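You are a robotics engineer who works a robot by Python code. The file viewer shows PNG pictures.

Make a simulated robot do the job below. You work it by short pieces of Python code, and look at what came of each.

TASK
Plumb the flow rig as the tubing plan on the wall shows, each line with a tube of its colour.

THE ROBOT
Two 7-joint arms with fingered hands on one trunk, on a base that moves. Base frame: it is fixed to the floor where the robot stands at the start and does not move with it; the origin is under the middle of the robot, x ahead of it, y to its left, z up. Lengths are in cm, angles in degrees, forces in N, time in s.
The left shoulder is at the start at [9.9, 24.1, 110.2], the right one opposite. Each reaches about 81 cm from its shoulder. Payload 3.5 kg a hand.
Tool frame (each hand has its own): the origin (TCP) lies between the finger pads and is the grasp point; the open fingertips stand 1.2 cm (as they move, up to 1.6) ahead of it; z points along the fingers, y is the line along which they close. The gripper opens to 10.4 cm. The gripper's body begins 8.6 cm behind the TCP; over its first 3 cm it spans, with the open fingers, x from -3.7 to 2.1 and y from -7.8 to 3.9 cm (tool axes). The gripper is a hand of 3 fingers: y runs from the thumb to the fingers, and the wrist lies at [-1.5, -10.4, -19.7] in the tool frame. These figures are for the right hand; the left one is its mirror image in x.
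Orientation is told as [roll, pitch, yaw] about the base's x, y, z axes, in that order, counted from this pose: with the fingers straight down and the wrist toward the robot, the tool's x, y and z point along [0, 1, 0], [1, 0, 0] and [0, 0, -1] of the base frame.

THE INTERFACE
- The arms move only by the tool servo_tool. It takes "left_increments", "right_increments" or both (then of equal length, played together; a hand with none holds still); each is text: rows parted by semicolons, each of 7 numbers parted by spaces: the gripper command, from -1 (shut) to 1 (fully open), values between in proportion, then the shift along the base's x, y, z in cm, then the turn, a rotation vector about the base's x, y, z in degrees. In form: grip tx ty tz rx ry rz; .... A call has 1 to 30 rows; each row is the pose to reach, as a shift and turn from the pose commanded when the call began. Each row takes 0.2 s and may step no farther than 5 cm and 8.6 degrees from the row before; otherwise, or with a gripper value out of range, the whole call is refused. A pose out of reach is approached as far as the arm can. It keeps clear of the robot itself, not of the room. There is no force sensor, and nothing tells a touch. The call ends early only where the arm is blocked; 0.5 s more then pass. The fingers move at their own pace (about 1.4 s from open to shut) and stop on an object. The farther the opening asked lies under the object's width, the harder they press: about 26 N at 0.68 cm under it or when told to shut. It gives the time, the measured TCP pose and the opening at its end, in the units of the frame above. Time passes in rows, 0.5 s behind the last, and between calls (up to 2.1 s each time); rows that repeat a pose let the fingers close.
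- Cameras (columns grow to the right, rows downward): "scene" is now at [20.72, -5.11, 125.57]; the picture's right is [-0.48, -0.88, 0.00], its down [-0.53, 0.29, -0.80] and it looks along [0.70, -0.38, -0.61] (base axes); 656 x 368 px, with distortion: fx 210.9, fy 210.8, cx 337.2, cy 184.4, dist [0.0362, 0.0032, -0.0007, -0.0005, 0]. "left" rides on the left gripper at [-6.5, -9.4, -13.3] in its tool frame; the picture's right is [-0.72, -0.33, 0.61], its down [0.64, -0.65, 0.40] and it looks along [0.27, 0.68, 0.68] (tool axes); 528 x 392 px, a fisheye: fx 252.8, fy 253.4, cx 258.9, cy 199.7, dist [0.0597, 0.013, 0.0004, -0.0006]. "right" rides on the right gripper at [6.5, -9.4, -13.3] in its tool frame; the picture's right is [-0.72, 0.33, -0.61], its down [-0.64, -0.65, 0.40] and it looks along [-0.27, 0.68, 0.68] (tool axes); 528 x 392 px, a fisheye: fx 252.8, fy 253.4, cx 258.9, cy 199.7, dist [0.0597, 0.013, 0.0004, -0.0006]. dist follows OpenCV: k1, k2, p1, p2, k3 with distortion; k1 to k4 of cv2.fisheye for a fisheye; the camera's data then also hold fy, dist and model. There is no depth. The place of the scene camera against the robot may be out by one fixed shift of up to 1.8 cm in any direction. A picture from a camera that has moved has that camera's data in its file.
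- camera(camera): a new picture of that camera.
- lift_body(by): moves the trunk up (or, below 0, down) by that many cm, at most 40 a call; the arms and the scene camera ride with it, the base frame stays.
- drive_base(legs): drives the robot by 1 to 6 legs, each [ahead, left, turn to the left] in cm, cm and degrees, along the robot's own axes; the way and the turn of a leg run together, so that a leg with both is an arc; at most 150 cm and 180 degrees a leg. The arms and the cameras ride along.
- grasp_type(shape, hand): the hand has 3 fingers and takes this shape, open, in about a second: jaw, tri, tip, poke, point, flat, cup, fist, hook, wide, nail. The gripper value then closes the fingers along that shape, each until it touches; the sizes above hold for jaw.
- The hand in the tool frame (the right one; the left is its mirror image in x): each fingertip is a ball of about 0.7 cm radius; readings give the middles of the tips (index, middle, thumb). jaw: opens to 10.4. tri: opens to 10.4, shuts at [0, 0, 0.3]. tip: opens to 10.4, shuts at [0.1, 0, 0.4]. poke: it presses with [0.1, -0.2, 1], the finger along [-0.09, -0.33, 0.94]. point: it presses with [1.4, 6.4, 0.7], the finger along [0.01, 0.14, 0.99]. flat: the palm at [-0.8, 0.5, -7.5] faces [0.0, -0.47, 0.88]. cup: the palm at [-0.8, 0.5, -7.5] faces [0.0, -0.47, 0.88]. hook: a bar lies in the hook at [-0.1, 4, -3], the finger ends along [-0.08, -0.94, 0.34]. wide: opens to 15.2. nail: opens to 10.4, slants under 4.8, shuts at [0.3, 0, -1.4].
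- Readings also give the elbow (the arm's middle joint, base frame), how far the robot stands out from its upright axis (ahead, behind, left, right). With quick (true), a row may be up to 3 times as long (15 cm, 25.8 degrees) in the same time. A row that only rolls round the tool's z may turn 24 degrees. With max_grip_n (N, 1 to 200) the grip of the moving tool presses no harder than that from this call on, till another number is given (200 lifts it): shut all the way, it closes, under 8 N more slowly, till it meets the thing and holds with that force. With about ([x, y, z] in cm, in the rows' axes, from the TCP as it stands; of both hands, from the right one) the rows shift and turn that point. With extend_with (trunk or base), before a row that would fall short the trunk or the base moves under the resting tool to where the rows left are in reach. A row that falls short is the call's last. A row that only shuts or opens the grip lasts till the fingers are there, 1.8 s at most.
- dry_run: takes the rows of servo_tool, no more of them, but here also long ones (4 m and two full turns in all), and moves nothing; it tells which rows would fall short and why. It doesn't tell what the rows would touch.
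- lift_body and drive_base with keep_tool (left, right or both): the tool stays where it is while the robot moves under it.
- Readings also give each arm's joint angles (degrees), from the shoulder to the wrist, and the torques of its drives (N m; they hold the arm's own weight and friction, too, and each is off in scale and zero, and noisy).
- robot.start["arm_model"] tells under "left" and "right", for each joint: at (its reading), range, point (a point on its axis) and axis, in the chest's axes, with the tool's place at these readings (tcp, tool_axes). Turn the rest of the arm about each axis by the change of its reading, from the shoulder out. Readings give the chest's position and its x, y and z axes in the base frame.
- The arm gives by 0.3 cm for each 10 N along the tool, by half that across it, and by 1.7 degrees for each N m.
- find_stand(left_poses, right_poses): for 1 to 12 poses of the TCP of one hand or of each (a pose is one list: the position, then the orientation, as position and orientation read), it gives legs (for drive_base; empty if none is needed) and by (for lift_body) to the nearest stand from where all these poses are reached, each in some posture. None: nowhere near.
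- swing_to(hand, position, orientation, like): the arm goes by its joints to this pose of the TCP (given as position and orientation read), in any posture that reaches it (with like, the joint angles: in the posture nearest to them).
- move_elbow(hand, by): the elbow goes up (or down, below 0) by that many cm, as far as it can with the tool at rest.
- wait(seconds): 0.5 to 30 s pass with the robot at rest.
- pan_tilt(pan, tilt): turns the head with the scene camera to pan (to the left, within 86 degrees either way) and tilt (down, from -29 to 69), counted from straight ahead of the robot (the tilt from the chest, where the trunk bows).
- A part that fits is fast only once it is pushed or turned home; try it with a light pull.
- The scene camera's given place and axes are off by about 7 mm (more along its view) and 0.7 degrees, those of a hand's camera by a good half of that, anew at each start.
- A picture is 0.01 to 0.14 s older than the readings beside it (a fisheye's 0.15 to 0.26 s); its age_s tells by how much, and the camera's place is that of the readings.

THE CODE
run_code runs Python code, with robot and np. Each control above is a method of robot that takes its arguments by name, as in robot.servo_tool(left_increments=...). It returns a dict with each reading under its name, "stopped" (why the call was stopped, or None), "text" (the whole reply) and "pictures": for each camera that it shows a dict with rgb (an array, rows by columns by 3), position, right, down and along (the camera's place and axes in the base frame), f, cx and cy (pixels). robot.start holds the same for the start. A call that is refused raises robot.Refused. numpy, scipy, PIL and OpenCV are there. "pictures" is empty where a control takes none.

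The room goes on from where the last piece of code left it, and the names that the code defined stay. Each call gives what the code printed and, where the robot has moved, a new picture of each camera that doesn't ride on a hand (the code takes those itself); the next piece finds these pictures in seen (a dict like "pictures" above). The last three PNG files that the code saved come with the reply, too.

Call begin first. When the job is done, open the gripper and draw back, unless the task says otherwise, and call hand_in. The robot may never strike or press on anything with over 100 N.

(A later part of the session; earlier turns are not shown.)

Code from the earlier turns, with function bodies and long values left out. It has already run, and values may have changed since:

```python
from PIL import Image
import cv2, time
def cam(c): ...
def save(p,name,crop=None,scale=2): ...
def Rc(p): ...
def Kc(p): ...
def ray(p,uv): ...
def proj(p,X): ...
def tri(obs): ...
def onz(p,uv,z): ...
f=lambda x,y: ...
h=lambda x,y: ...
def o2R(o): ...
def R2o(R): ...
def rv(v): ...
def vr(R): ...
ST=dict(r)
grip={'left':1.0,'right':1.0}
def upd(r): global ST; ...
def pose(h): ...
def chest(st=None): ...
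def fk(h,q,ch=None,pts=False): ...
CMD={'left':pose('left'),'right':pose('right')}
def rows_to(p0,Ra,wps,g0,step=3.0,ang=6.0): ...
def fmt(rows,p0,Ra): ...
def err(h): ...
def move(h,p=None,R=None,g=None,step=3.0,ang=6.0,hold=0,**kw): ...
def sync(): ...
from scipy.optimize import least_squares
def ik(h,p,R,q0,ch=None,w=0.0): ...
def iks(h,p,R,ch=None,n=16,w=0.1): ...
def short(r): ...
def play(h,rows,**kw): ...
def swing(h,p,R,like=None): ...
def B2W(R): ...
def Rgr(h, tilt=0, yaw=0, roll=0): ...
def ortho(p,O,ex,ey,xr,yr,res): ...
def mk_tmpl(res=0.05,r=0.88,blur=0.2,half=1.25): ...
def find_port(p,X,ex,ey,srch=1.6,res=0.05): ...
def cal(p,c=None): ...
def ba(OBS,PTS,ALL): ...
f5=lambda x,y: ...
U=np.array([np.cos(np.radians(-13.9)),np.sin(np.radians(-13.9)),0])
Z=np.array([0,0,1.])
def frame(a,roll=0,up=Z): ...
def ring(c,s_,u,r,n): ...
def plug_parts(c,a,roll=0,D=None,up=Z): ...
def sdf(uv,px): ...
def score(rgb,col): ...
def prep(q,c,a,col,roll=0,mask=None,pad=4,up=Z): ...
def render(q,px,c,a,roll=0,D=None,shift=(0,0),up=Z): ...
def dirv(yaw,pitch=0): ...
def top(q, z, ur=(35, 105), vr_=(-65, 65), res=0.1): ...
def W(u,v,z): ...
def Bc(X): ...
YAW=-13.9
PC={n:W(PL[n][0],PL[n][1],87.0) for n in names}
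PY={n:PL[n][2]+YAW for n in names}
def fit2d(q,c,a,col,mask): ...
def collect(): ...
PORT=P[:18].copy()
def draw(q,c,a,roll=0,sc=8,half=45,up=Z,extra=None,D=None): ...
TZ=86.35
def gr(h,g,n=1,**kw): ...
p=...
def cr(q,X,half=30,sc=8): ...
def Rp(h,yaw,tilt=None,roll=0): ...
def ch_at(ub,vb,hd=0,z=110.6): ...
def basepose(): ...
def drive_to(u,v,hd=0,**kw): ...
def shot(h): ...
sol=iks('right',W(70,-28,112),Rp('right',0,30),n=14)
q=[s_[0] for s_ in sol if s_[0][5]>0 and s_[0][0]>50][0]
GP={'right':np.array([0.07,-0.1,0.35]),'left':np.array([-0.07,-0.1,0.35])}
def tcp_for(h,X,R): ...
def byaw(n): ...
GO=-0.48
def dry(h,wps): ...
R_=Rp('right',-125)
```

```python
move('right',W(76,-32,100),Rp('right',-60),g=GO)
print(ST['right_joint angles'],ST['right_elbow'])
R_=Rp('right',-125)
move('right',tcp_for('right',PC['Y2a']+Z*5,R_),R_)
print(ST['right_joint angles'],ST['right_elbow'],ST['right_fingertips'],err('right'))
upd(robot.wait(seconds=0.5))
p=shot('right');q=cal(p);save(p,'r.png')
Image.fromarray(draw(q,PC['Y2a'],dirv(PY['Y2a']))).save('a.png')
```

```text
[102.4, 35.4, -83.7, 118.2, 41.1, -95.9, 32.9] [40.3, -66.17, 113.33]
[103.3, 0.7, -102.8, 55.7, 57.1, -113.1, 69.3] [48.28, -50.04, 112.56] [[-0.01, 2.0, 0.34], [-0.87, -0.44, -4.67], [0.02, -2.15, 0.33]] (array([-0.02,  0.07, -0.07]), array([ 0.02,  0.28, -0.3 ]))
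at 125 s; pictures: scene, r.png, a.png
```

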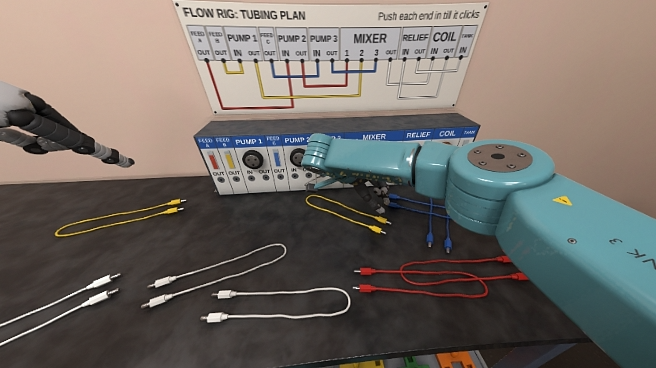

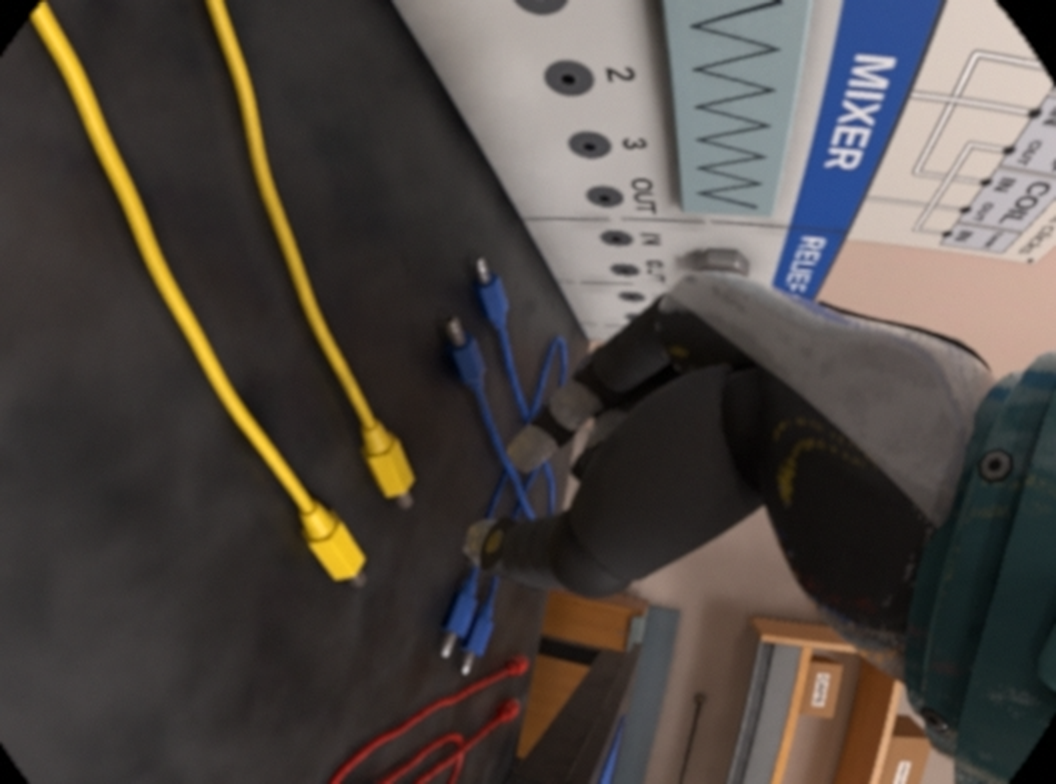

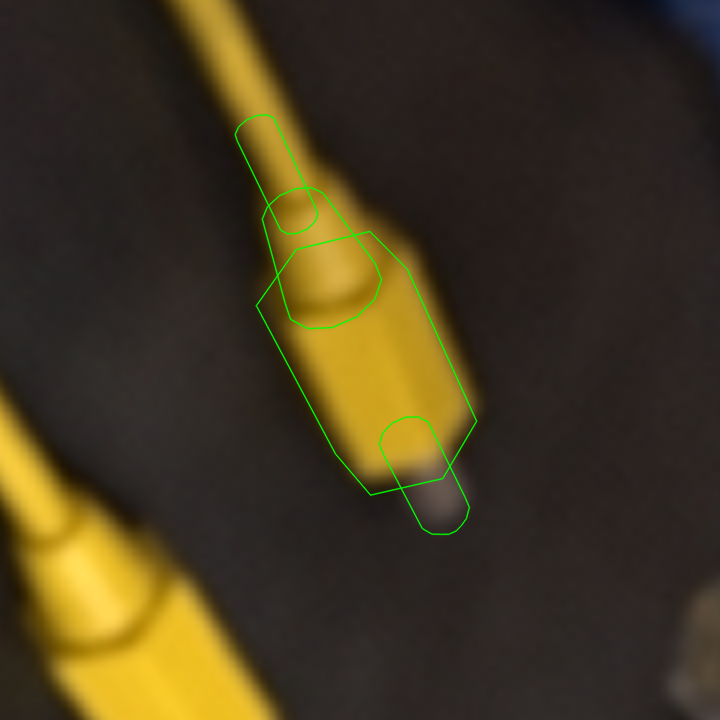

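```python
def fit_table(qs,c0,yaw0,col,z=87.0,masks=None,roll=0):
    x=np.r_[c0[:2],yaw0];masks=masks or [None]*len(qs)
    for pad in [7,4,4]:
        prs=[prep(q,np.r_[x[:2],z],dirv(x[2]),col,roll,m,pad) for q,m in zip(qs,masks)]
        x0=x.copy()
        def fun(y):
            y=(y-1)*[1,1,20]+x0
            return np.concatenate([render(q,pr_[0],np.r_[y[:2],z],dirv(y[2]),roll)-pr_[1] for q,pr_ in zip(qs,prs) if pr_ is not None])
        s_=least_squares(fun,np.ones(3),diff_step=5e-3,max_nfev=12);x=(s_.x-1)*[1,1,20]+x0
    return np.r_[x[:2],z],x[2],np.sqrt(np.mean(s_.fun**2))
for n in ['Y2a','Y2b']:
    c,y,e=fit_table([q],PC[n],PY[n],'yellow');print(Bc(c),y-YAW,e,Bc(PC[n]))
def jac(h):
    X,R,P_,A=fk(h,ST[h+'_joint angles'],pts=True)
    return np.cross(A,(X-P_)/100)   # 7x3, torque = J @ F(applied by hand)
def tq(h,n=1):
    T=[ST[h+'_joint torques']]
    for i in range(n-1): T.append(upd(robot.camera(camera='scene'))[h+'_joint torques'])
    return np.mean(T,0)
def force(h,t0,t1): 
    w=np.array([1,1,1.5,2,5,5,5.])
    return Bc(np.linalg.lstsq(jac(h)*w[:,None],(t1-t0)*w,rcond=None)[0])
c,y,e=fit_table([q],PC['Y2a'],PY['Y2a'],'yellow')
c=(c+PC['Y2a'])/2
R_=Rp('right',y-YAW)
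move('right',tcp_for('right',c+Z*1.5,R_),R_,step=1.5)
t0=tq('right',4);print(t0,[upd(robot.camera(camera='scene'))['right_joint torques'] for i in range(2)])
for dz in [0.8,0.5,0.3,0.15]:
    move('right',tcp_for('right',c+Z*dz,R_),R_,step=0.5)
    print(dz,err('right'),force('right',t0,tq('right',4)),ST['right_fingertips'])
p=shot('right');q=cal(p)
Image.fromarray(draw(q,c,dirv(y),half=60)).save('a.png')
```

```text
[ 79.38 -31.93  87.  ] -125.83163507888449 0.09801749120463202 [ 79.22 -31.96  87.  ]
[ 76.21 -29.58  87.  ] -126.13971879590724 0.1143223140548725 [ 75.97 -29.56  87.  ]
Traceback (most recent call last):
  File "code29", line 28, in <module>
    t0=tq('right',4);print(t0,[upd(robot.camera(camera='scene'))['right_joint torques'] for i in range(2)])
  File "code29", line 19, in tq
    for i in range(n-1): T.append(upd(robot.camera(camera='scene'))[h+'_joint torques'])
                                  ~~~~~~~~~~~~~~~~~~~~~~~~~~~~~~~~~^^^^^^^^^^^^^^^^^^^^
KeyError: 'right_joint torques'
at 126 s; pictures: scene
```

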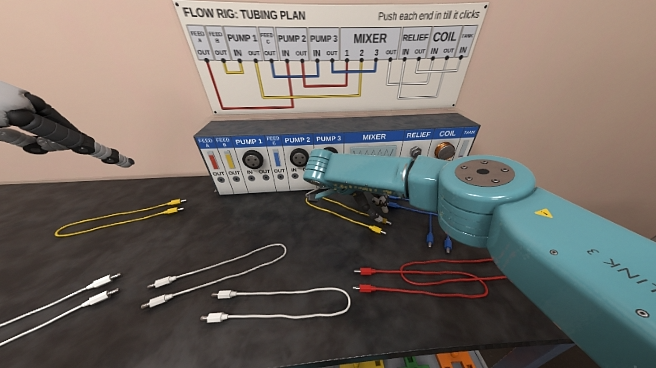

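```python
def tq(h,n=1):
    T=[ST[h+'_joint torques']]
    for i in range(n-1): T.append(upd(robot.wait(seconds=0.5))[h+'_joint torques'])
    return np.mean(T,0)
t0=tq('right',3);print(t0,ST['right_joint torques'])
for dz in [0.8,0.5,0.3,0.15]:
    move('right',tcp_for('right',c+Z*dz,R_),R_,step=0.5)
    print(dz,err('right'),force('right',t0,tq('right',3)),ST['right_fingertips'])
p=shot('right');q=cal(p)
Image.fromarray(draw(q,c,dirv(y),half=60)).save('a.png')
```

```text
[16.76  0.42  3.77 -0.99 -0.61 -0.41  0.08] [16.8, 0.61, 3.76, -0.98, -0.59, -0.42, 0.08]
0.8 (array([ 0.07, -0.08,  0.09]), array([-0.08, -0.06,  0.23])) [-0.09  0.05  0.1 ] [[-0.01, 2.0, 0.34], [-0.87, -0.44, -4.67], [0.02, -2.15, 0.33]]
0.5 (array([ 0.1 , -0.08, -0.11]), array([-0.09, -0.21,  0.33])) [-0.13  0.26  0.38] [[-0.01, 2.0, 0.34], [-0.87, -0.44, -4.67], [0.02, -2.15, 0.33]]
0.3 (array([ 0.02, -0.04,  0.07]), array([-0.09, -0.21,  0.33])) [-0.15  0.31  0.22] [[-0.01, 2.0, 0.34], [-0.87, -0.44, -4.67], [0.02, -2.15, 0.33]]
0.15 (array([ 0.13, -0.06,  0.09]), array([-0.09, -0.21,  0.33])) [-0.11 -0.07 -0.03] [[-0.01, 2.0, 0.34], [-0.87, -0.44, -4.67], [0.02, -2.15, 0.33]]
at 133 s; pictures: scene, a.png
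```

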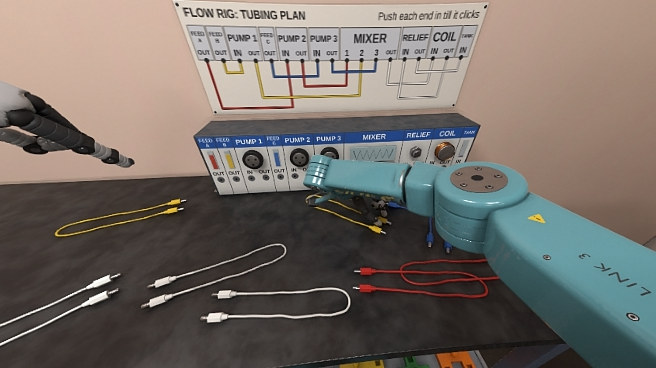

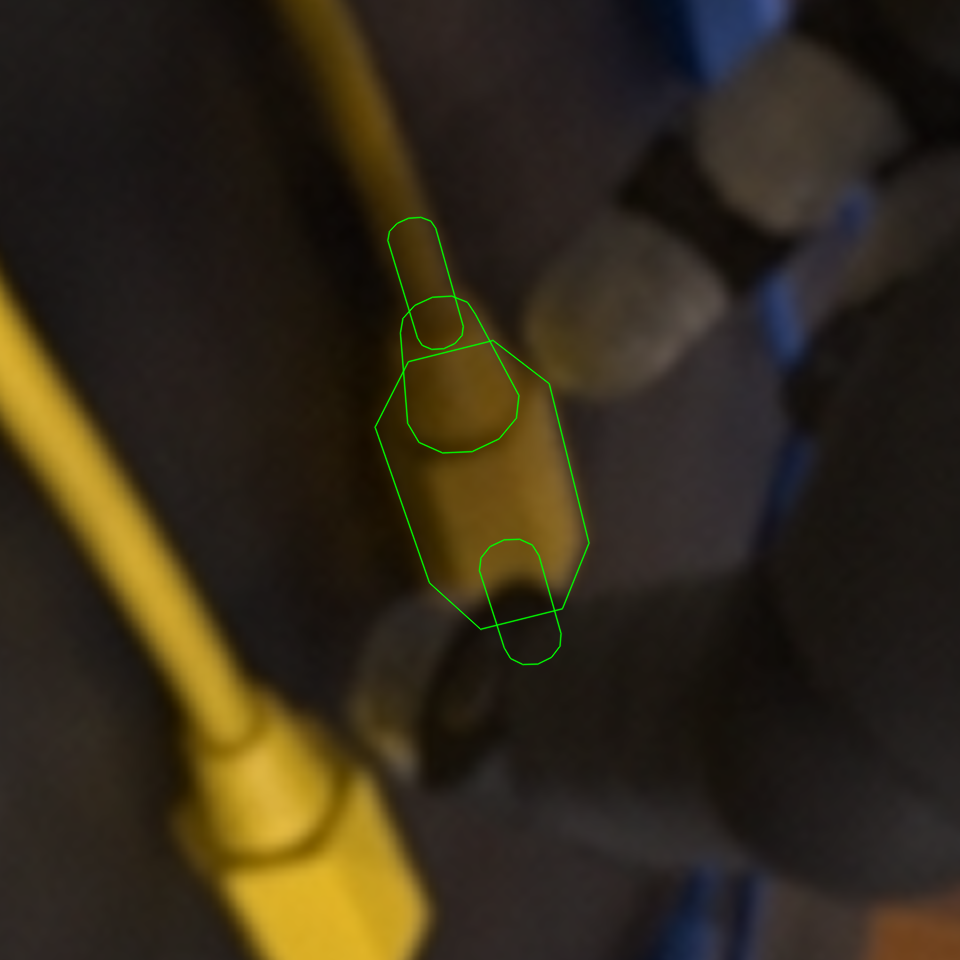

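```python
for dz in [0.05,-0.05,-0.15,-0.25,-0.35,-0.45]:
    move('right',tcp_for('right',c+Z*dz,R_),R_,step=0.5)
    F=force('right',t0,tq('right',2))
    print(dz,err('right'),F,ST['right_fingertips'],(pose('right')[0]+pose('right')[1]@GP['right'])[2])
    if abs(F[2])>2: break
```

```text
0.05 (array([ 0.06, -0.07,  0.19]), array([-0.09, -0.21,  0.33])) [-0.13  0.09 -0.08] [[-0.01, 2.0, 0.34], [-0.87, -0.44, -4.67], [0.02, -2.15, 0.33]] 87.23624356690985
-0.05 (array([ 0.03, -0.03,  0.02]), array([-0.15, -0.13,  0.13])) [-0.2  -0.05  0.18] [[-0.01, 2.0, 0.34], [-0.87, -0.44, -4.67], [0.02, -2.15, 0.33]] 86.96654215466624
-0.15 (array([-0.  ,  0.02,  0.05]), array([-0.15, -0.13,  0.13])) [-0.49  0.53 -0.22] [[-0.01, 2.0, 0.34], [-0.87, -0.44, -4.67], [0.02, -2.15, 0.33]] 86.89654215466624
-0.25 (array([0.01, 0.02, 0.14]), array([-0.23, -0.19,  0.33])) [ 0.15  0.05 -2.44] [[-0.01, 2.0, 0.34], [-0.87, -0.44, -4.67], [-0.04, -2.2, 0.35]] 86.886370007891
at 137 s; pictures: scene
```

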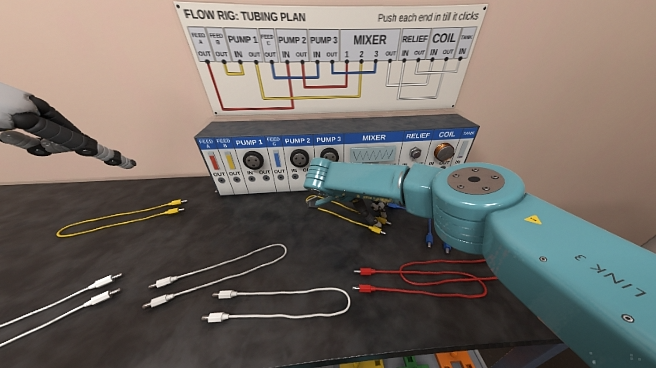

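```python
move('right',tcp_for('right',c+Z*(-0.08),R_),R_,step=0.5)
gr('right',-1,2,max_grip_n=10)
print(ST['right_width'],ST['right_fingertips'],force('right',t0,tq('right',2)))
p=shot('right');q=cal(p);a=draw(q,c,dirv(y),half=45)
move('right',CMD['right'][0]+Z*4,step=0.8)
print(ST['right_width'],ST['right_fingertips'],force('right',t0,tq('right',2)))
p=shot('right');q=cal(p);b=draw(q,c+Z*4,dirv(y),half=45)
Image.fromarray(np.hstack([a,b])).save('a.png');save(p,'r.png')
```

```text
0.68 [[0.11, 0.98, 0.32], [-0.91, -0.42, -5.24], [0.07, -1.17, 0.31]] [-0.43  0.58 -1.35]
0.69 [[0.1, 1.03, 0.43], [-0.9, -0.24, -5.89], [0.07, -1.17, 0.31]] [-0.23  0.24  0.42]
at 142 s; pictures: scene, a.png, r.png
```

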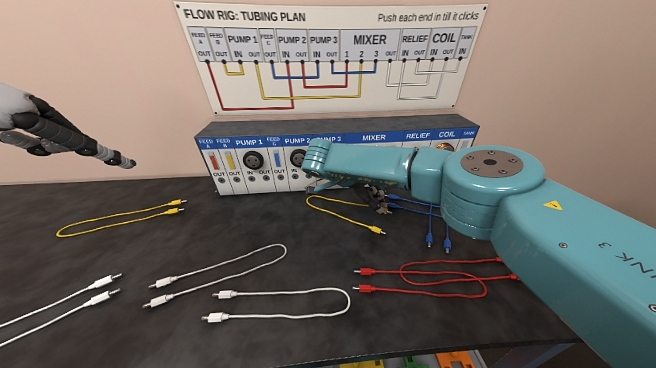

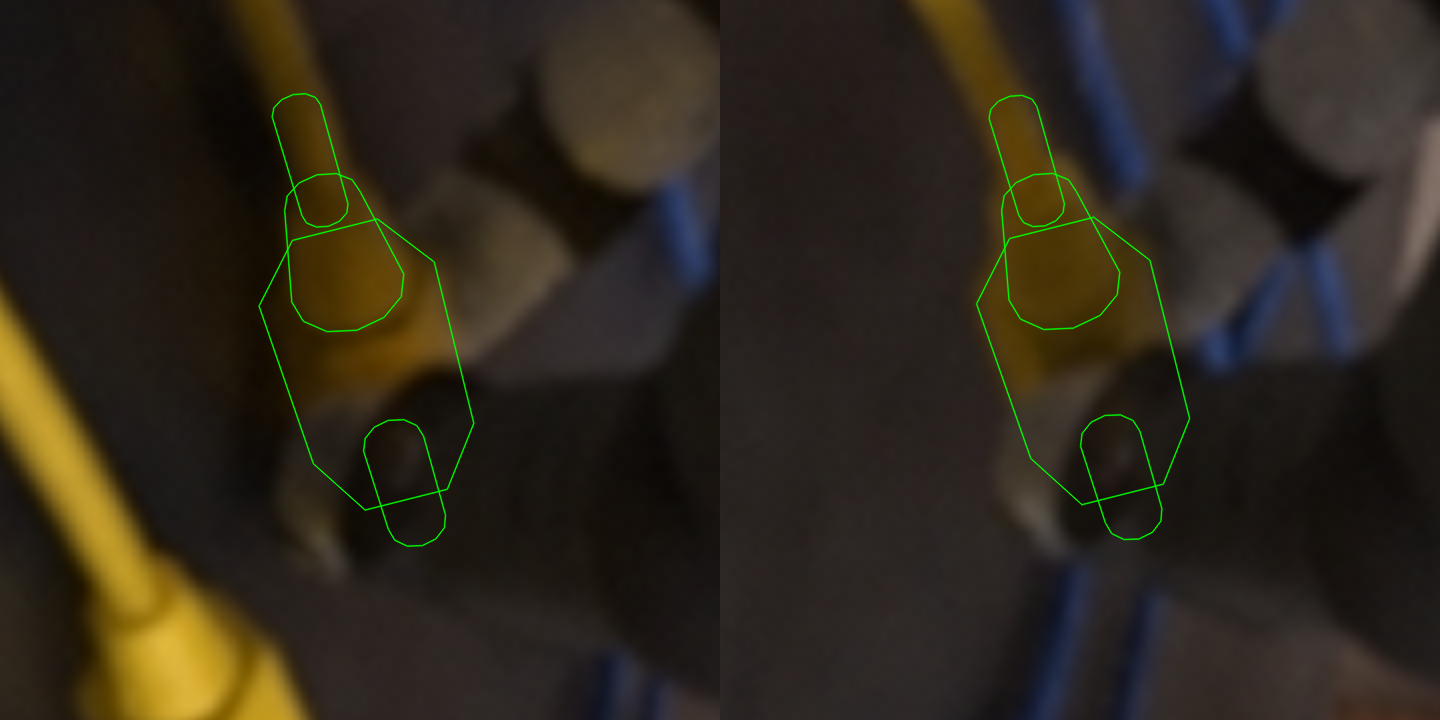

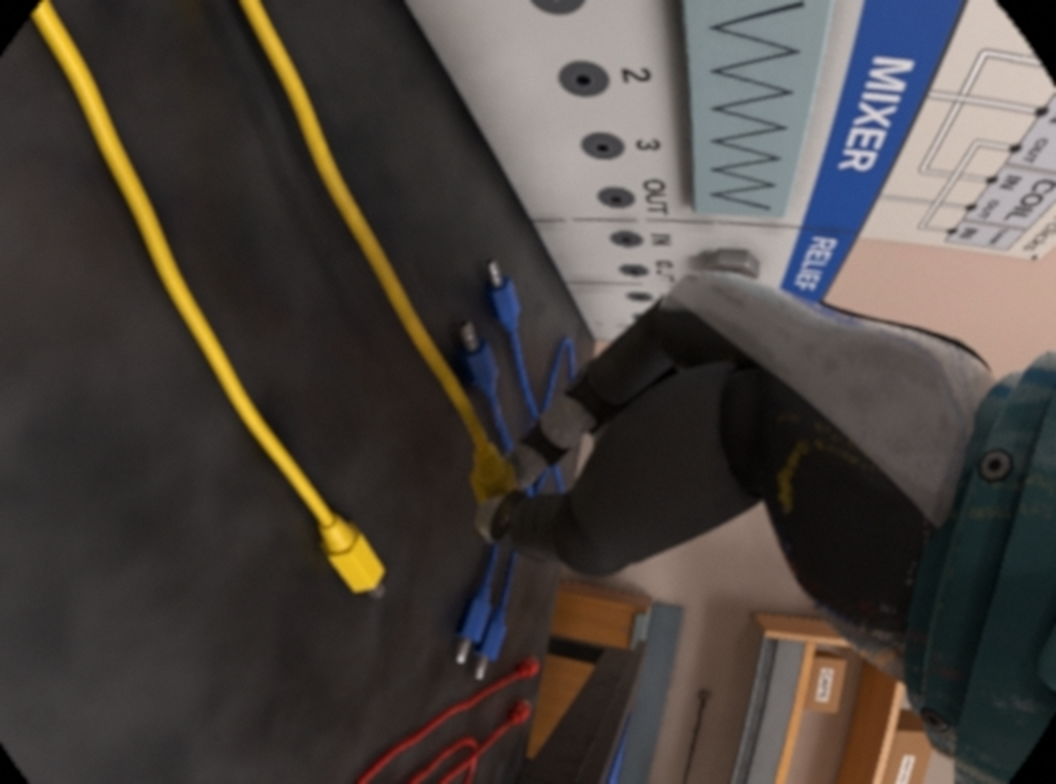

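```python
CAMT={'left':(np.array([-6.5,-9.4,-13.3]),np.array([[-0.72,-0.33,0.61],[0.64,-0.65,0.40],[0.27,0.68,0.68]]).T),
      'right':(np.array([6.5,-9.4,-13.3]),np.array([[-0.72,0.33,-0.61],[-0.64,-0.65,0.40],[-0.27,0.68,0.68]]).T)}
FACE=95.75
def hand_pts(h,p,R):
    s_=1 if h=='right' else -1
    L=np.array([[0,0,0,1.2],[0,2.5,-3,1.5],[-0.5,3,-7,2.3],[0,-3,-4,2],[0,-4,-8,2.5],[-0.5,-1,-10,3.2],[-1,-5,-14,4.2],[-1.5,-10.4,-19.7,5.5],[7,-10.5,-14.5,3.3]],float)
    L[:,0]*=s_
    return p+L[:,:3]@R.T,L[:,3]
def env_clear(h,p,R):
    X,r_=hand_pts(h,p,R);B=Bc(X)
    d_t=B[:,2]-TZ-r_
    lo=np.array([FACE-2,-63.5,0]);hi=np.array([130,17,105.5])
    d_r=np.linalg.norm(np.maximum(0,np.maximum(lo-B,B-hi)),axis=1)-r_
    d_w=108-B[:,0]-r_
    return min(d_t.min()-4,d_r.min(),d_w.min())
def hh_clear(h,p,R,p2,R2):
    X,r_=hand_pts(h,p,R);Y,r2=hand_pts('left' if h=='right' else 'right',p2,R2)
    return (np.linalg.norm(X[:,None]-Y[None],axis=2)-r_[:,None]-r2[None]).min()
def obs_search(h,T,dvec,other,N=4000,seed=0,nbest=6,dmin=15):
    rs=np.random.RandomState(seed);s_=1 if h=='left' else -1;out=[]
    ct,CR=CAMT[h];dvec=dvec/np.linalg.norm(dvec)
    for i in range(N):
        yaw,tilt,roll=rs.uniform(-75,50)*s_,rs.uniform(10,100),rs.uniform(-40,40)
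        R=Rgr(h,tilt,yaw,roll);d=dvec+rs.normal(0,0.08,3);d/=np.linalg.norm(d)
        v=(R@CR).T@(-d);th=np.arccos(np.clip(v[2],-1,1));px=253*th*(1+.06*th*th)*v[:2]/np.hypot(*v[:2])
        if not(75<px[0]*s_<190 and abs(px[1])<120): continue
        for D in np.arange(dmin,32,1.5):
            p=T+d*D-R@ct
            if env_clear(h,p,R)>2 and hh_clear(h,p,R,*other)>3.5:
                out.append((D+30*np.arccos(d@dvec),D,p,R,(yaw,tilt,roll),px));break
    out.sort(key=lambda o:o[0]);res=[]
    for o in out[:25]:
        q,e,m=ik(h,o[2],o[3],np.array(ST[h+'_joint angles']),w=0.1)
        if e<0.3 and m>12: res.append(o+(q,m,Bc(fk(h,q,pts=True)[2][3])))
        if len(res)>=nbest: break
    return res
R_=Rp('right',-60)
move('right',W(80,-32,94),R_,step=2,ang=5)
R_=Rp('right',0)
move('right',tcp_for('right',PORT[10]-U*6,R_),R_,step=2,ang=5)
print(ST['right_joint angles'],ST['right_width'],ST['right_fingertips'])
T=PORT[10]-U*1
oth=(tcp_for('right',PORT[10]-U*3.5,R_),R_)
for dv in [W(-0.4,1,0.25),W(-0.3,0.55,1),W(-0.35,1,0.7)]:
    print(Bc(dv))
    for o in obs_search('left',T,dv,oth): print('  ',round(o[1]),Bc(o[2]),np.round(o[4]),o[5].round(),o[6].round(),round(o[7]),o[8])
```

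```text
[103.3, 35.9, -101.1, 74.1, 114.1, -30.4, -79.4] 0.68 [[0.1, 0.78, 0.32], [-0.9, -0.24, -5.89], [0.13, -0.93, 0.15]]
[-0.4   1.    0.25]
   26 [ 90.1  -22.67 103.78] [-38.  86.  -3.] [142. -19.] [  70.    1.  -29.   58.   99.  -53. -149.] 23 [56.12  8.15 98.63]
   26 [ 87.38 -23.46 104.53] [-53.  85.  -2.] [177.  21.] [  78.   -2.  -25.   42.  105.  -72. -158.] 14 [ 57.68   6.62 102.58]
   27 [ 90.12 -21.36 104.48] [-42.  82.  -8.] [149.  -5.] [  74.    1.  -26.   50.  102.  -61. -146.] 24 [ 57.09   8.14 100.75]
   26 [ 90.22 -22.43 104.26] [-39.  80. -18.] [162.  13.] [  72.   -1.  -25.   52.  103.  -56. -140.] 22 [56.54  7.29 99.58]
   27 [ 86.13 -22.11 104.2 ] [-56.  81.  -6.] [177.  52.] [  78.   -1.  -25.   42.  107.  -77. -154.] 18 [ 57.8    7.32 102.78]
   27 [ 84.38 -22.09 102.28] [-61.  79.  -8.] [168.  92.] [  79.   -1.  -26.   38.  108.  -83. -155.] 17 [ 57.87   7.06 103.03]
[-0.3   0.55  1.  ]
[-0.35  1.    0.7 ]
   22 [ 96.57 -26.36 109.59] [-29.  84.  -5.] [ 178. -114.] [ 103.   -7. -101.   19.   10.   40.    7.] 16 [ 58.6    2.25 112.71]
   24 [ 94.29 -26.73 110.53] [-35.  86.   2.] [ 179. -108.] [ 107.   -1. -103.   32.   10.   39.    2.] 22 [ 59.1    5.46 114.38]
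   24 [ 97.9  -24.32 109.65] [-21.  76. -10.] [ 176. -109.] [  91.   -8.  -34.   29.   97.  -40. -135.] 15 [ 58.61   2.98 109.31]
   24 [ 95.44 -25.51 109.21] [-27.  85.   3.] [ 148. -114.] [  85.   -4.  -38.   43.   94.  -41. -142.] 19 [ 58.46   4.81 106.19]
   22 [ 94.6  -27.   109.37] [-25.  89.   3.] [ 164. -118.] [ 108.    4. -106.   49.   29.   18.  -17.] 27 [ 59.27   7.95 114.74]
   24 [ 98.2  -23.71 109.32] [-18.  76. -10.] [ 170. -114.] [  89.   -6.  -38.   35.   94.  -35. -127.] 17 [ 58.66   3.98 108.16]
at 148 s; pictures: scene
```

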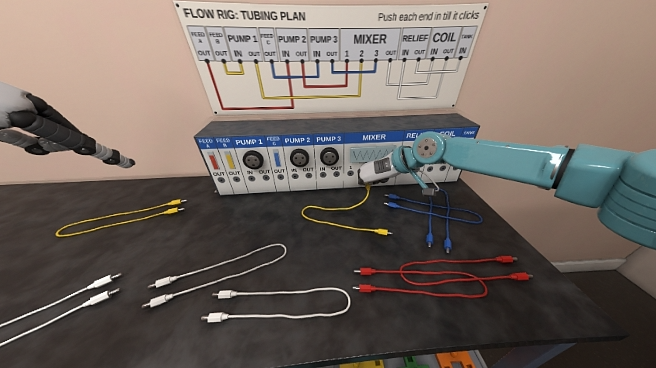

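```python
upd(robot.wait(seconds=0.5));print(ST['right_width'],ST['right_fingertips'])
p=shot('right');q=cal(p);save(p,'r.png')
c=PORT[10]-U*6
a=draw(q,c,U,half=45)
wp=[(W(75,0,110),Rgr('left',55,-20,0)),(W(84,-17,104.5),Rgr('left',80,-45,-8))]
print(dry('left',wp))
for w_ in wp: move('left',*w_,g=-0.9)
upd(robot.wait(seconds=0.5));print(ST['left_joint angles'])
p=shot('left');q=cal(p);save(p,'l.png')
b=draw(q,c,U,half=45)
Image.fromarray(np.hstack([a,b])).save('a.png')
```

```text
0.68 [[0.1, 0.78, 0.32], [-0.9, -0.24, -5.89], [0.13, -0.93, 0.15]]
every row is in reach
[65.0, 12.4, -27.5, 74.9, 102.9, -63.0, -132.4]
at 153 s; pictures: scene, r.png, l.png, a.png
```

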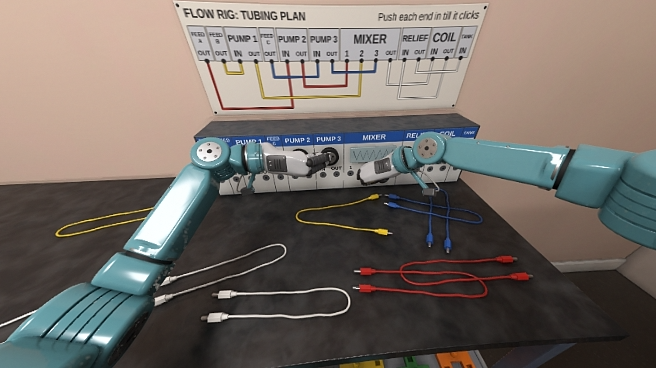

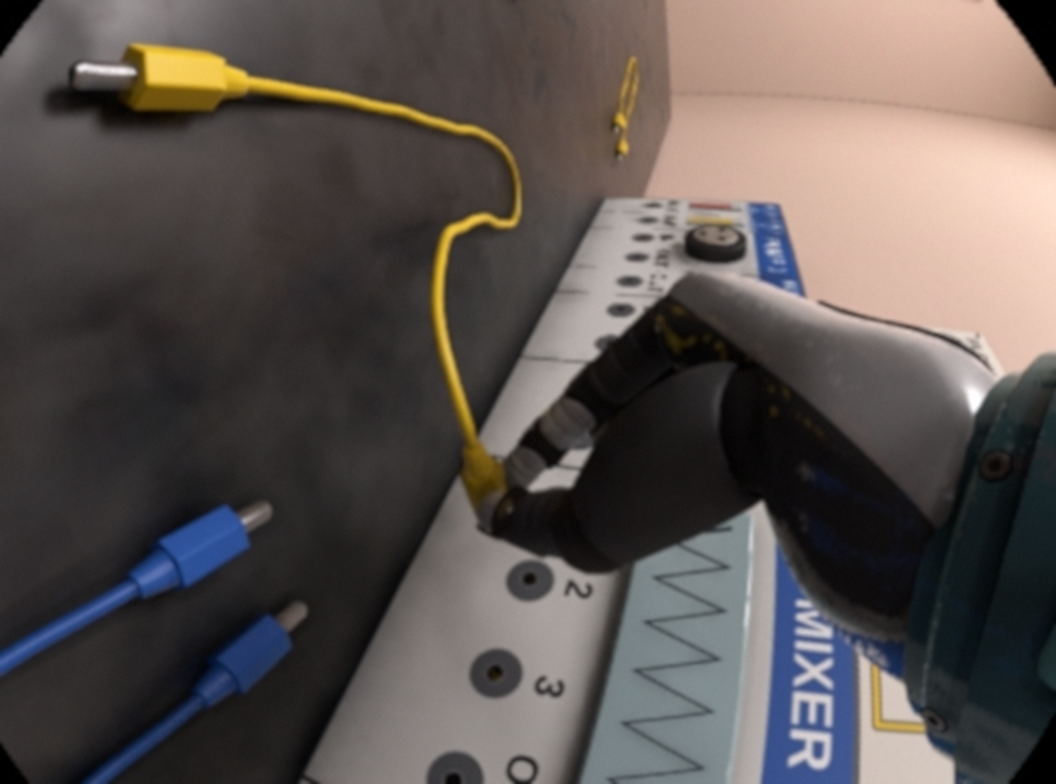

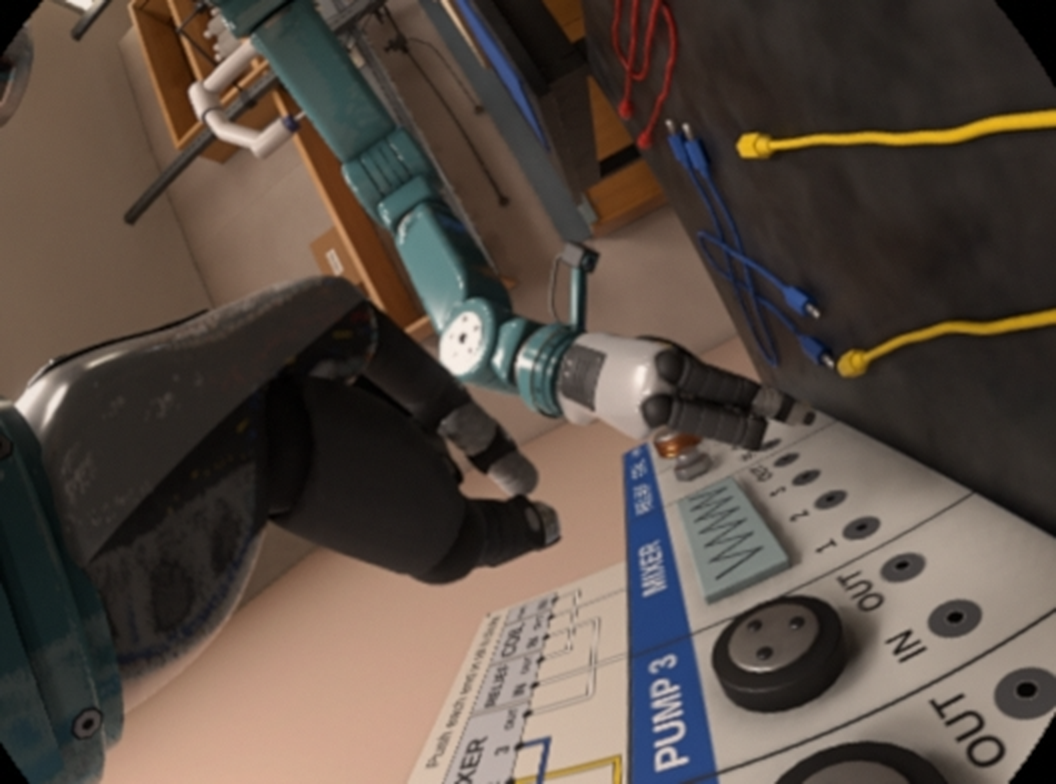

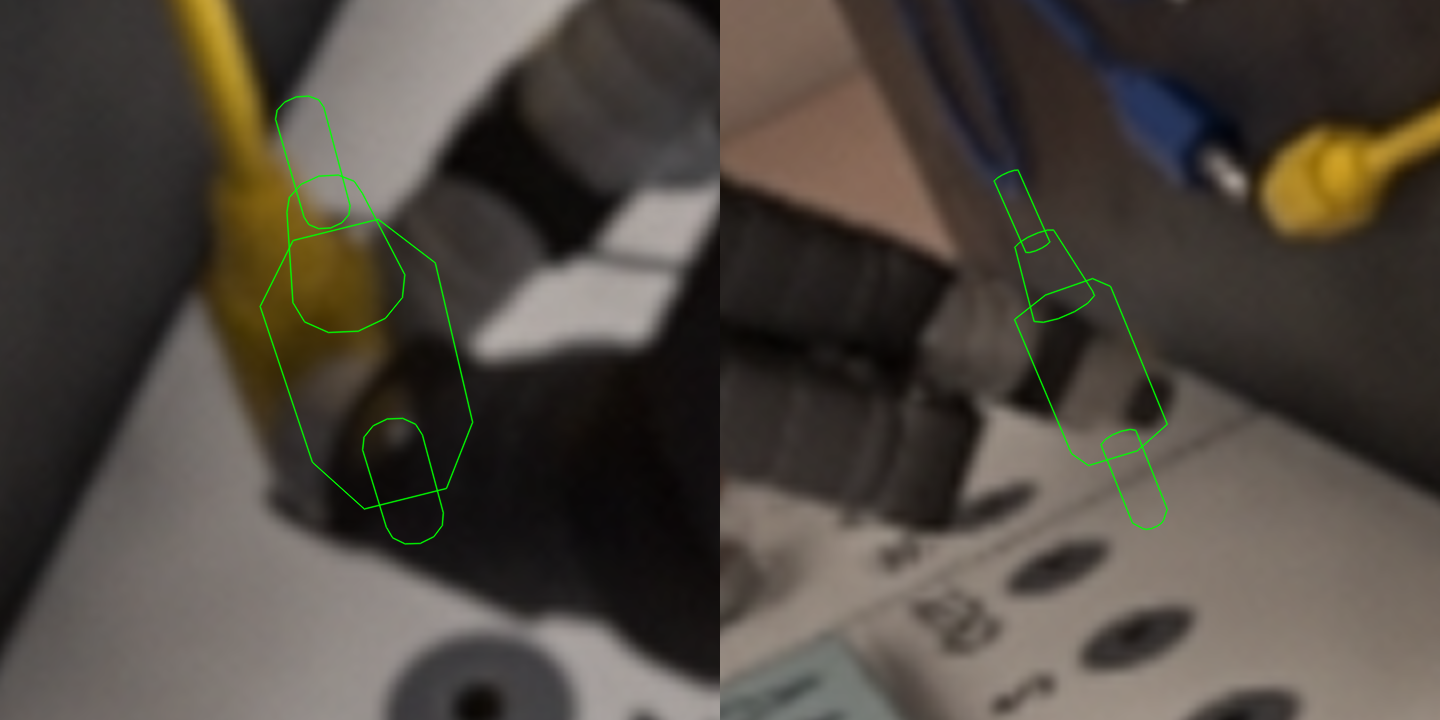

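```python
move('left',W(70,8,110),Rgr('left',55,-20,0))
move('right',W(80,-30,102),Rp('right',0),g=GO,max_grip_n=200)
upd(robot.pan_tilt(pan=0,tilt=20))
p=shot('scene');q=cal(p);print(Bc(q['position']))
X=q['position']+q['along']*15+q['down']*3
R_=Rp('right',0,-0+20)
print(dry('right',[(X,R_)]))
move('right',X+U*6,R_)
move('right',X,R_)
ims=[]
for shp in ['tip','nail']:
    upd(robot.grasp_type(shape=shp,hand='right'));grip['right']=1
    for g in [-0.5,-0.72]:
        gr('right',g);upd(robot.wait(seconds=0.5));print(shp,g,ST['right_width'],ST['right_fingertips'])
        p=shot('scene');q=cal(p);Xp,Rt=pose('right')
        im=cr(q,Xp-Rt[:,2]*1.5,half=70,sc=5).copy();lo=(proj(q,Xp-Rt[:,2]*1.5)-70).astype(int)
        for ft in ST['right_fingertips']:
            uv=(proj(q,ring(Xp+Rt@np.array(ft),Rt[:,1],Rt[:,2],0.7,30))-lo)*5+2
            cv2.polylines(im,[uv.astype(np.int32)],True,(0,255,0),1)
        ims.append(im)
Image.fromarray(np.vstack([np.hstack(ims[:2]),np.hstack(ims[2:])])).save('a.png')
```

```text
[ 40.08 -15.47 131.08]
every row is in reach
tip -0.5 2.43 [[0.0, 1.97, 0.38], [-0.94, -0.45, -4.7], [-0.02, -2.09, 0.31]]
tip -0.72 1.3 [[-0.03, 1.35, 0.34], [-0.94, -0.45, -4.7], [0.04, -1.54, 0.27]]
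nail -0.5 2.61 [[0.26, 2.05, -1.36], [-0.94, -0.45, -4.7], [0.2, -2.08, -1.53]]
nail -0.72 1.56 [[0.31, 1.51, -1.37], [-0.94, -0.45, -4.7], [0.2, -1.51, -1.51]]
at 173 s; pictures: scene, a.png
```

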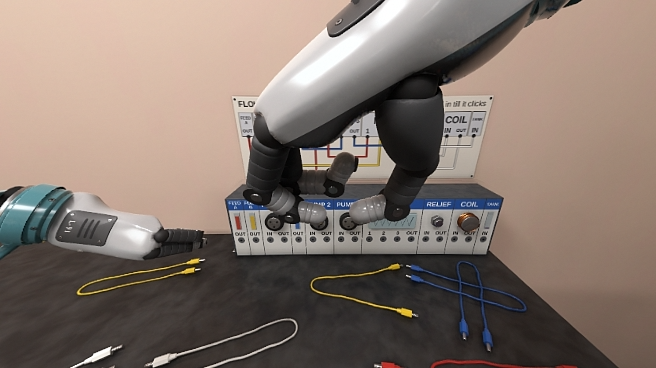

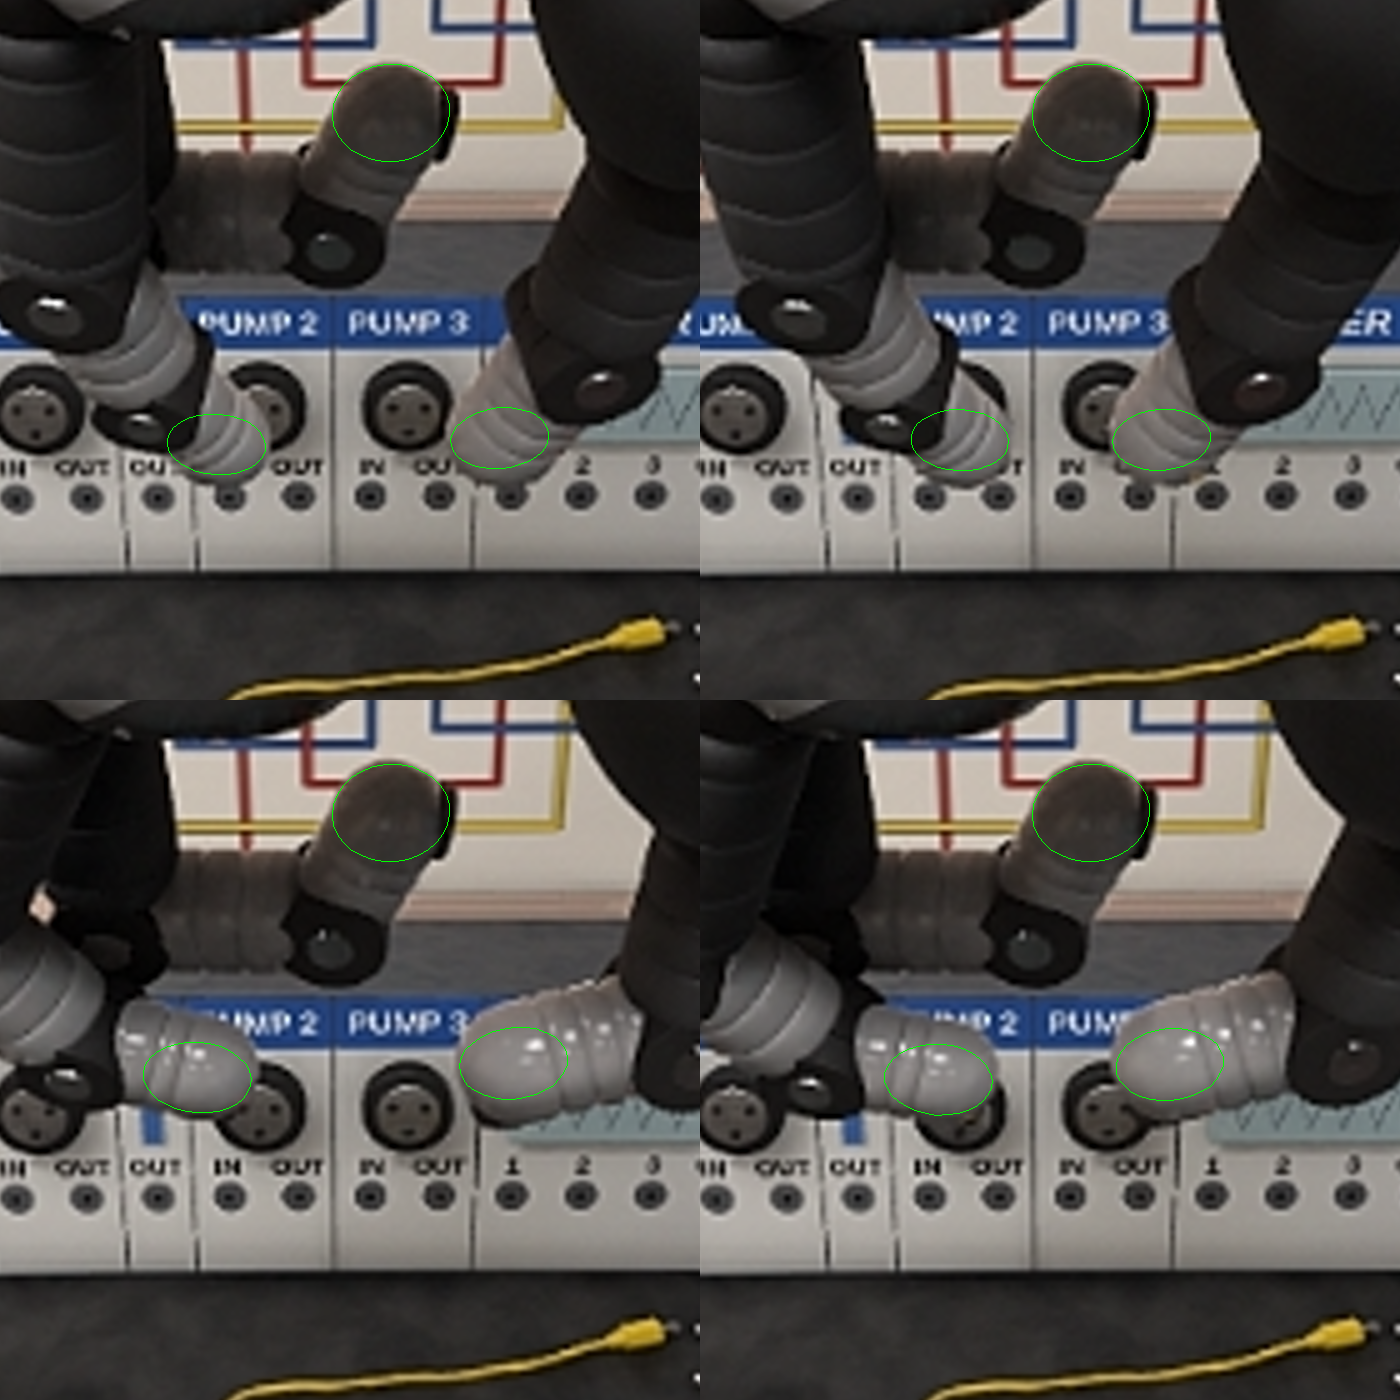

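```python
def Rg(h,yaw,tilt=40,rev=False,roll=0):
    s_=(1 if h=='right' else -1)*(-1 if rev else 1)
    return rv([0,0,YAW+yaw])@rv([roll,0,0])@rv([0,-tilt,0])@o2R([0,0,90*s_])
upd(robot.grasp_type(shape='tip',hand='right'));grip['right']=1
upd(robot.pan_tilt(pan=0,tilt=40))
move('right',W(66,-15,108),Rg('right',87,0,True),g=GO)
R_=Rg('right',87,35,True)
print(dry('right',[(tcp_for('right',PC['W3a']+Z*4,R_),R_),(tcp_for('right',PC['W3a'],R_),R_)]))
move('right',tcp_for('right',PC['W3a']+Z*4,R_),R_)
print(ST['right_joint angles'],ST['right_elbow'])
upd(robot.wait(seconds=0.5))
p=shot('right');q=cal(p);save(p,'r.png')
cW,yW,e=fit_table([q],PC['W3a'],PY['W3a'],'white');print(Bc(cW),yW-YAW,e,Bc(PC['W3a']))
oth=(tcp_for('right',PC['W3a'],R_),R_)
def obs_search2(h,T,dvec,other,N=6000,seed=0,nbest=5,dmin=10,yr=(-130,50)):
    rs=np.random.RandomState(seed);s_=1 if h=='left' else -1;out=[]
    ct,CR=CAMT[h];dvec=dvec/np.linalg.norm(dvec)
    for i in range(N):
        yaw,tilt,roll=rs.uniform(*yr)*s_,rs.uniform(10,110),rs.uniform(-40,40)
        R=Rgr(h,tilt,yaw,roll);d=dvec+rs.normal(0,0.08,3);d/=np.linalg.norm(d)
        v=(R@CR).T@(-d);th=np.arccos(np.clip(v[2],-1,1));px=253*th*(1+.06*th*th)*v[:2]/np.hypot(*v[:2])
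        if not(60<px[0]*s_<200 and abs(px[1])<130): continue
        for D in np.arange(dmin,32,1.5):
            p=T+d*D-R@ct
            if env_clear(h,p,R)>-1.5 and hh_clear(h,p,R,*other)>3:
                out.append((D+30*np.arccos(d@dvec),D,p,R,(yaw,tilt,roll),px));break
    out.sort(key=lambda o:o[0]);res=[]
    for o in out[:30]:
        q,e,m=ik(h,o[2],o[3],np.array(ST[h+'_joint angles']),w=0.1)
        el=Bc(fk(h,q,pts=True)[2][3])
        if e<0.3 and m>10 and (el[2]>96 or el[0]<42): res.append(o+(q,m,el))
        if len(res)>=nbest: break
    return res
res=obs_search2('left',PC['W3a'],W(0,1,0.3),oth)
for o in res: print('  ',round(o[1]),Bc(o[2]),np.round(o[4]),o[5].round(),o[6].round(),round(o[7]),o[8])
```

```text
every row is in reach
[108.6, -3.5, -106.3, 108.5, 39.2, -67.8, 144.3] [48.43, -47.58, 115.21]
[63.03  3.75 87.  ] 100.01362180963066 0.46632318445890064 [62.66  3.52 87.  ]
   16 [71.97  4.02 91.4 ] [-11.  30. -37.] [134. -47.] [ 33.  41. -10.  97. 115. -70. -87.] 45 [40.55 28.57 91.8 ]
   16 [52.91  3.53 92.01] [-88.  70.  11.] [170. 109.] [  24.   52.   -9.  116.  127. -102. -161.] 11 [36.18 32.4  93.99]
   18 [74.85  7.96 90.12] [ -1.  32. -29.] [ 119. -120.] [ 31.  46.  -9.  99. 107. -61. -85.] 45 [39.27 30.31 92.91]
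   14 [74.4   5.34 91.65] [ -3.  42. -27.] [ 131. -117.] [ 27.  46.  -9. 109. 100. -52. -84.] 35 [37.78 30.26 92.14]
   16 [76.11  7.07 92.51] [  3.  33. -38.] [ 183. -117.] [ 29.  41.  -4. 100. 107. -58. -82.] 44 [39.16 28.68 91.19]
at 182 s; pictures: scene, r.png
```

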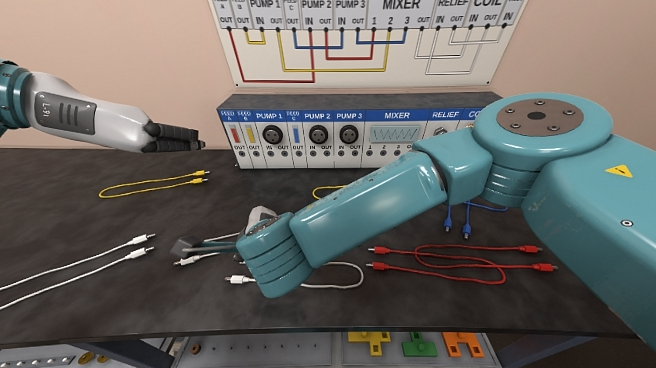

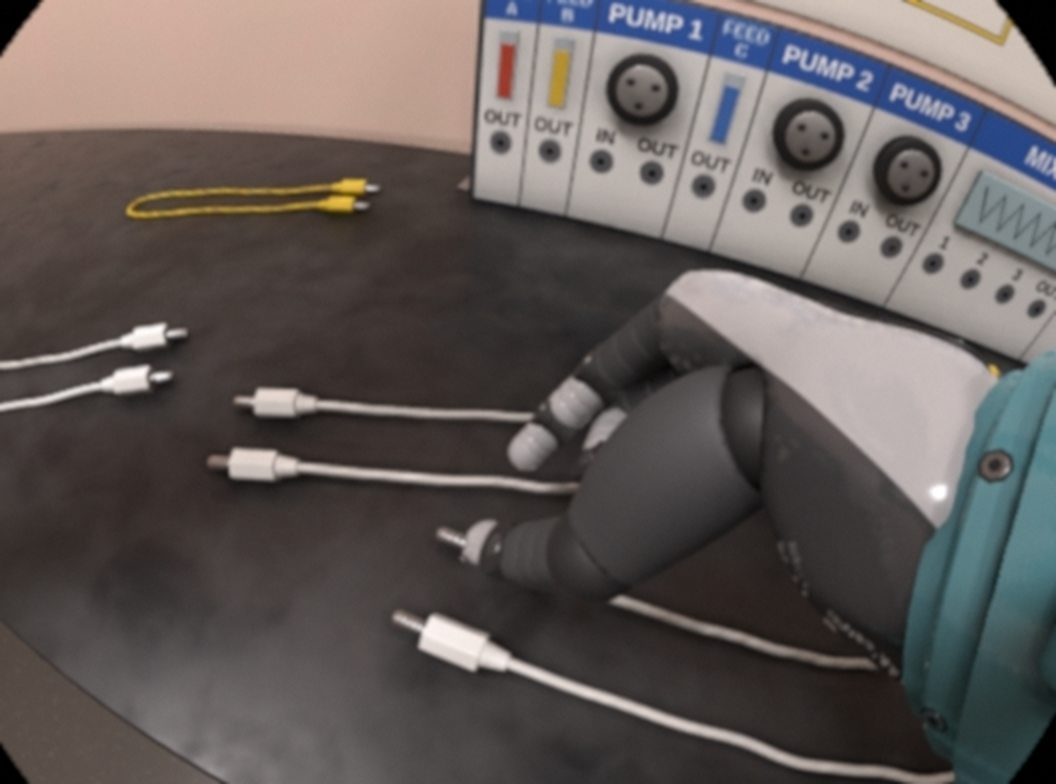

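```python
cb,yb,e=fit_table([q],PC['W3b'],PY['W3b'],'white');print(Bc(cb),yb-YAW,e,Bc(PC['W3b']))
RL=Rgr('left',42,-3,-27)
move('left',W(74,12,100),RL);print(ST['left_joint angles'],Bc(ST['left_elbow']))
upd(robot.move_elbow(hand='left',by=8));print(ST['left_joint angles'],Bc(ST['left_elbow']))
move('left',W(74.4,6.5,92.8),RL);print(ST['left_joint angles'],Bc(ST['left_elbow']))
def touch_down(h,c,R,lo=-0.5,thr=1.5,start=0.3,gp=None,verbose=True):
    gp=GP[h] if gp is None else gp
    move(h,c+Z*1.0-R@gp,R,step=1.0)
    move(h,c+Z*0.6-R@gp,R,step=0.5)
    t0=tq(h,3);dz=start
    while dz>=lo-1e-6:
        move(h,c+Z*dz-R@gp,R,step=0.5)
        F=force(h,t0,tq(h,2))
        if verbose: print('  dz %.2f'%dz,F,'z %.2f'%(pose(h)[0]+pose(h)[1]@gp)[2])
        if F[2]<-thr: break
        dz-=0.1
    return dz,t0
c=PC['W3a']+(cb-PC['W3b'])*0.5
dz,t0=touch_down('right',c,R_)
pL=shot('left');qL=cal(pL);save(pL,'l.png')
Image.fromarray(draw(qL,c,dirv(PY['W3a']),half=60)).save('a.png')
```

```text
[58.65  3.47 87.  ] 86.82093199825789 0.0883768439861839 [58.68  3.71 87.  ]
[32.1, 56.9, -1.8, 106.9, 112.6, -58.7, -81.5] [37.86 34.07 97.69]
[42.6, 74.2, -26.6, 106.8, 134.1, -42.4, -95.4] [ 36.47  37.39 105.7 ]
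[40.7, 66.1, -35.3, 109.0, 124.4, -32.8, -95.9] [ 38.18  35.86 101.73]
  dz 0.30 [-0.31 -0.03  0.16] z 87.25
  dz 0.20 [-0.41 -0.22  0.31] z 87.09
  dz 0.10 [-0.53 -0.41  0.56] z 87.10
  dz -0.00 [-0.63 -0.17 -0.74] z 87.10
  dz -0.10 [-0.37 -0.44 -2.3 ] z 86.95
at 194 s; pictures: scene, l.png, a.png
```

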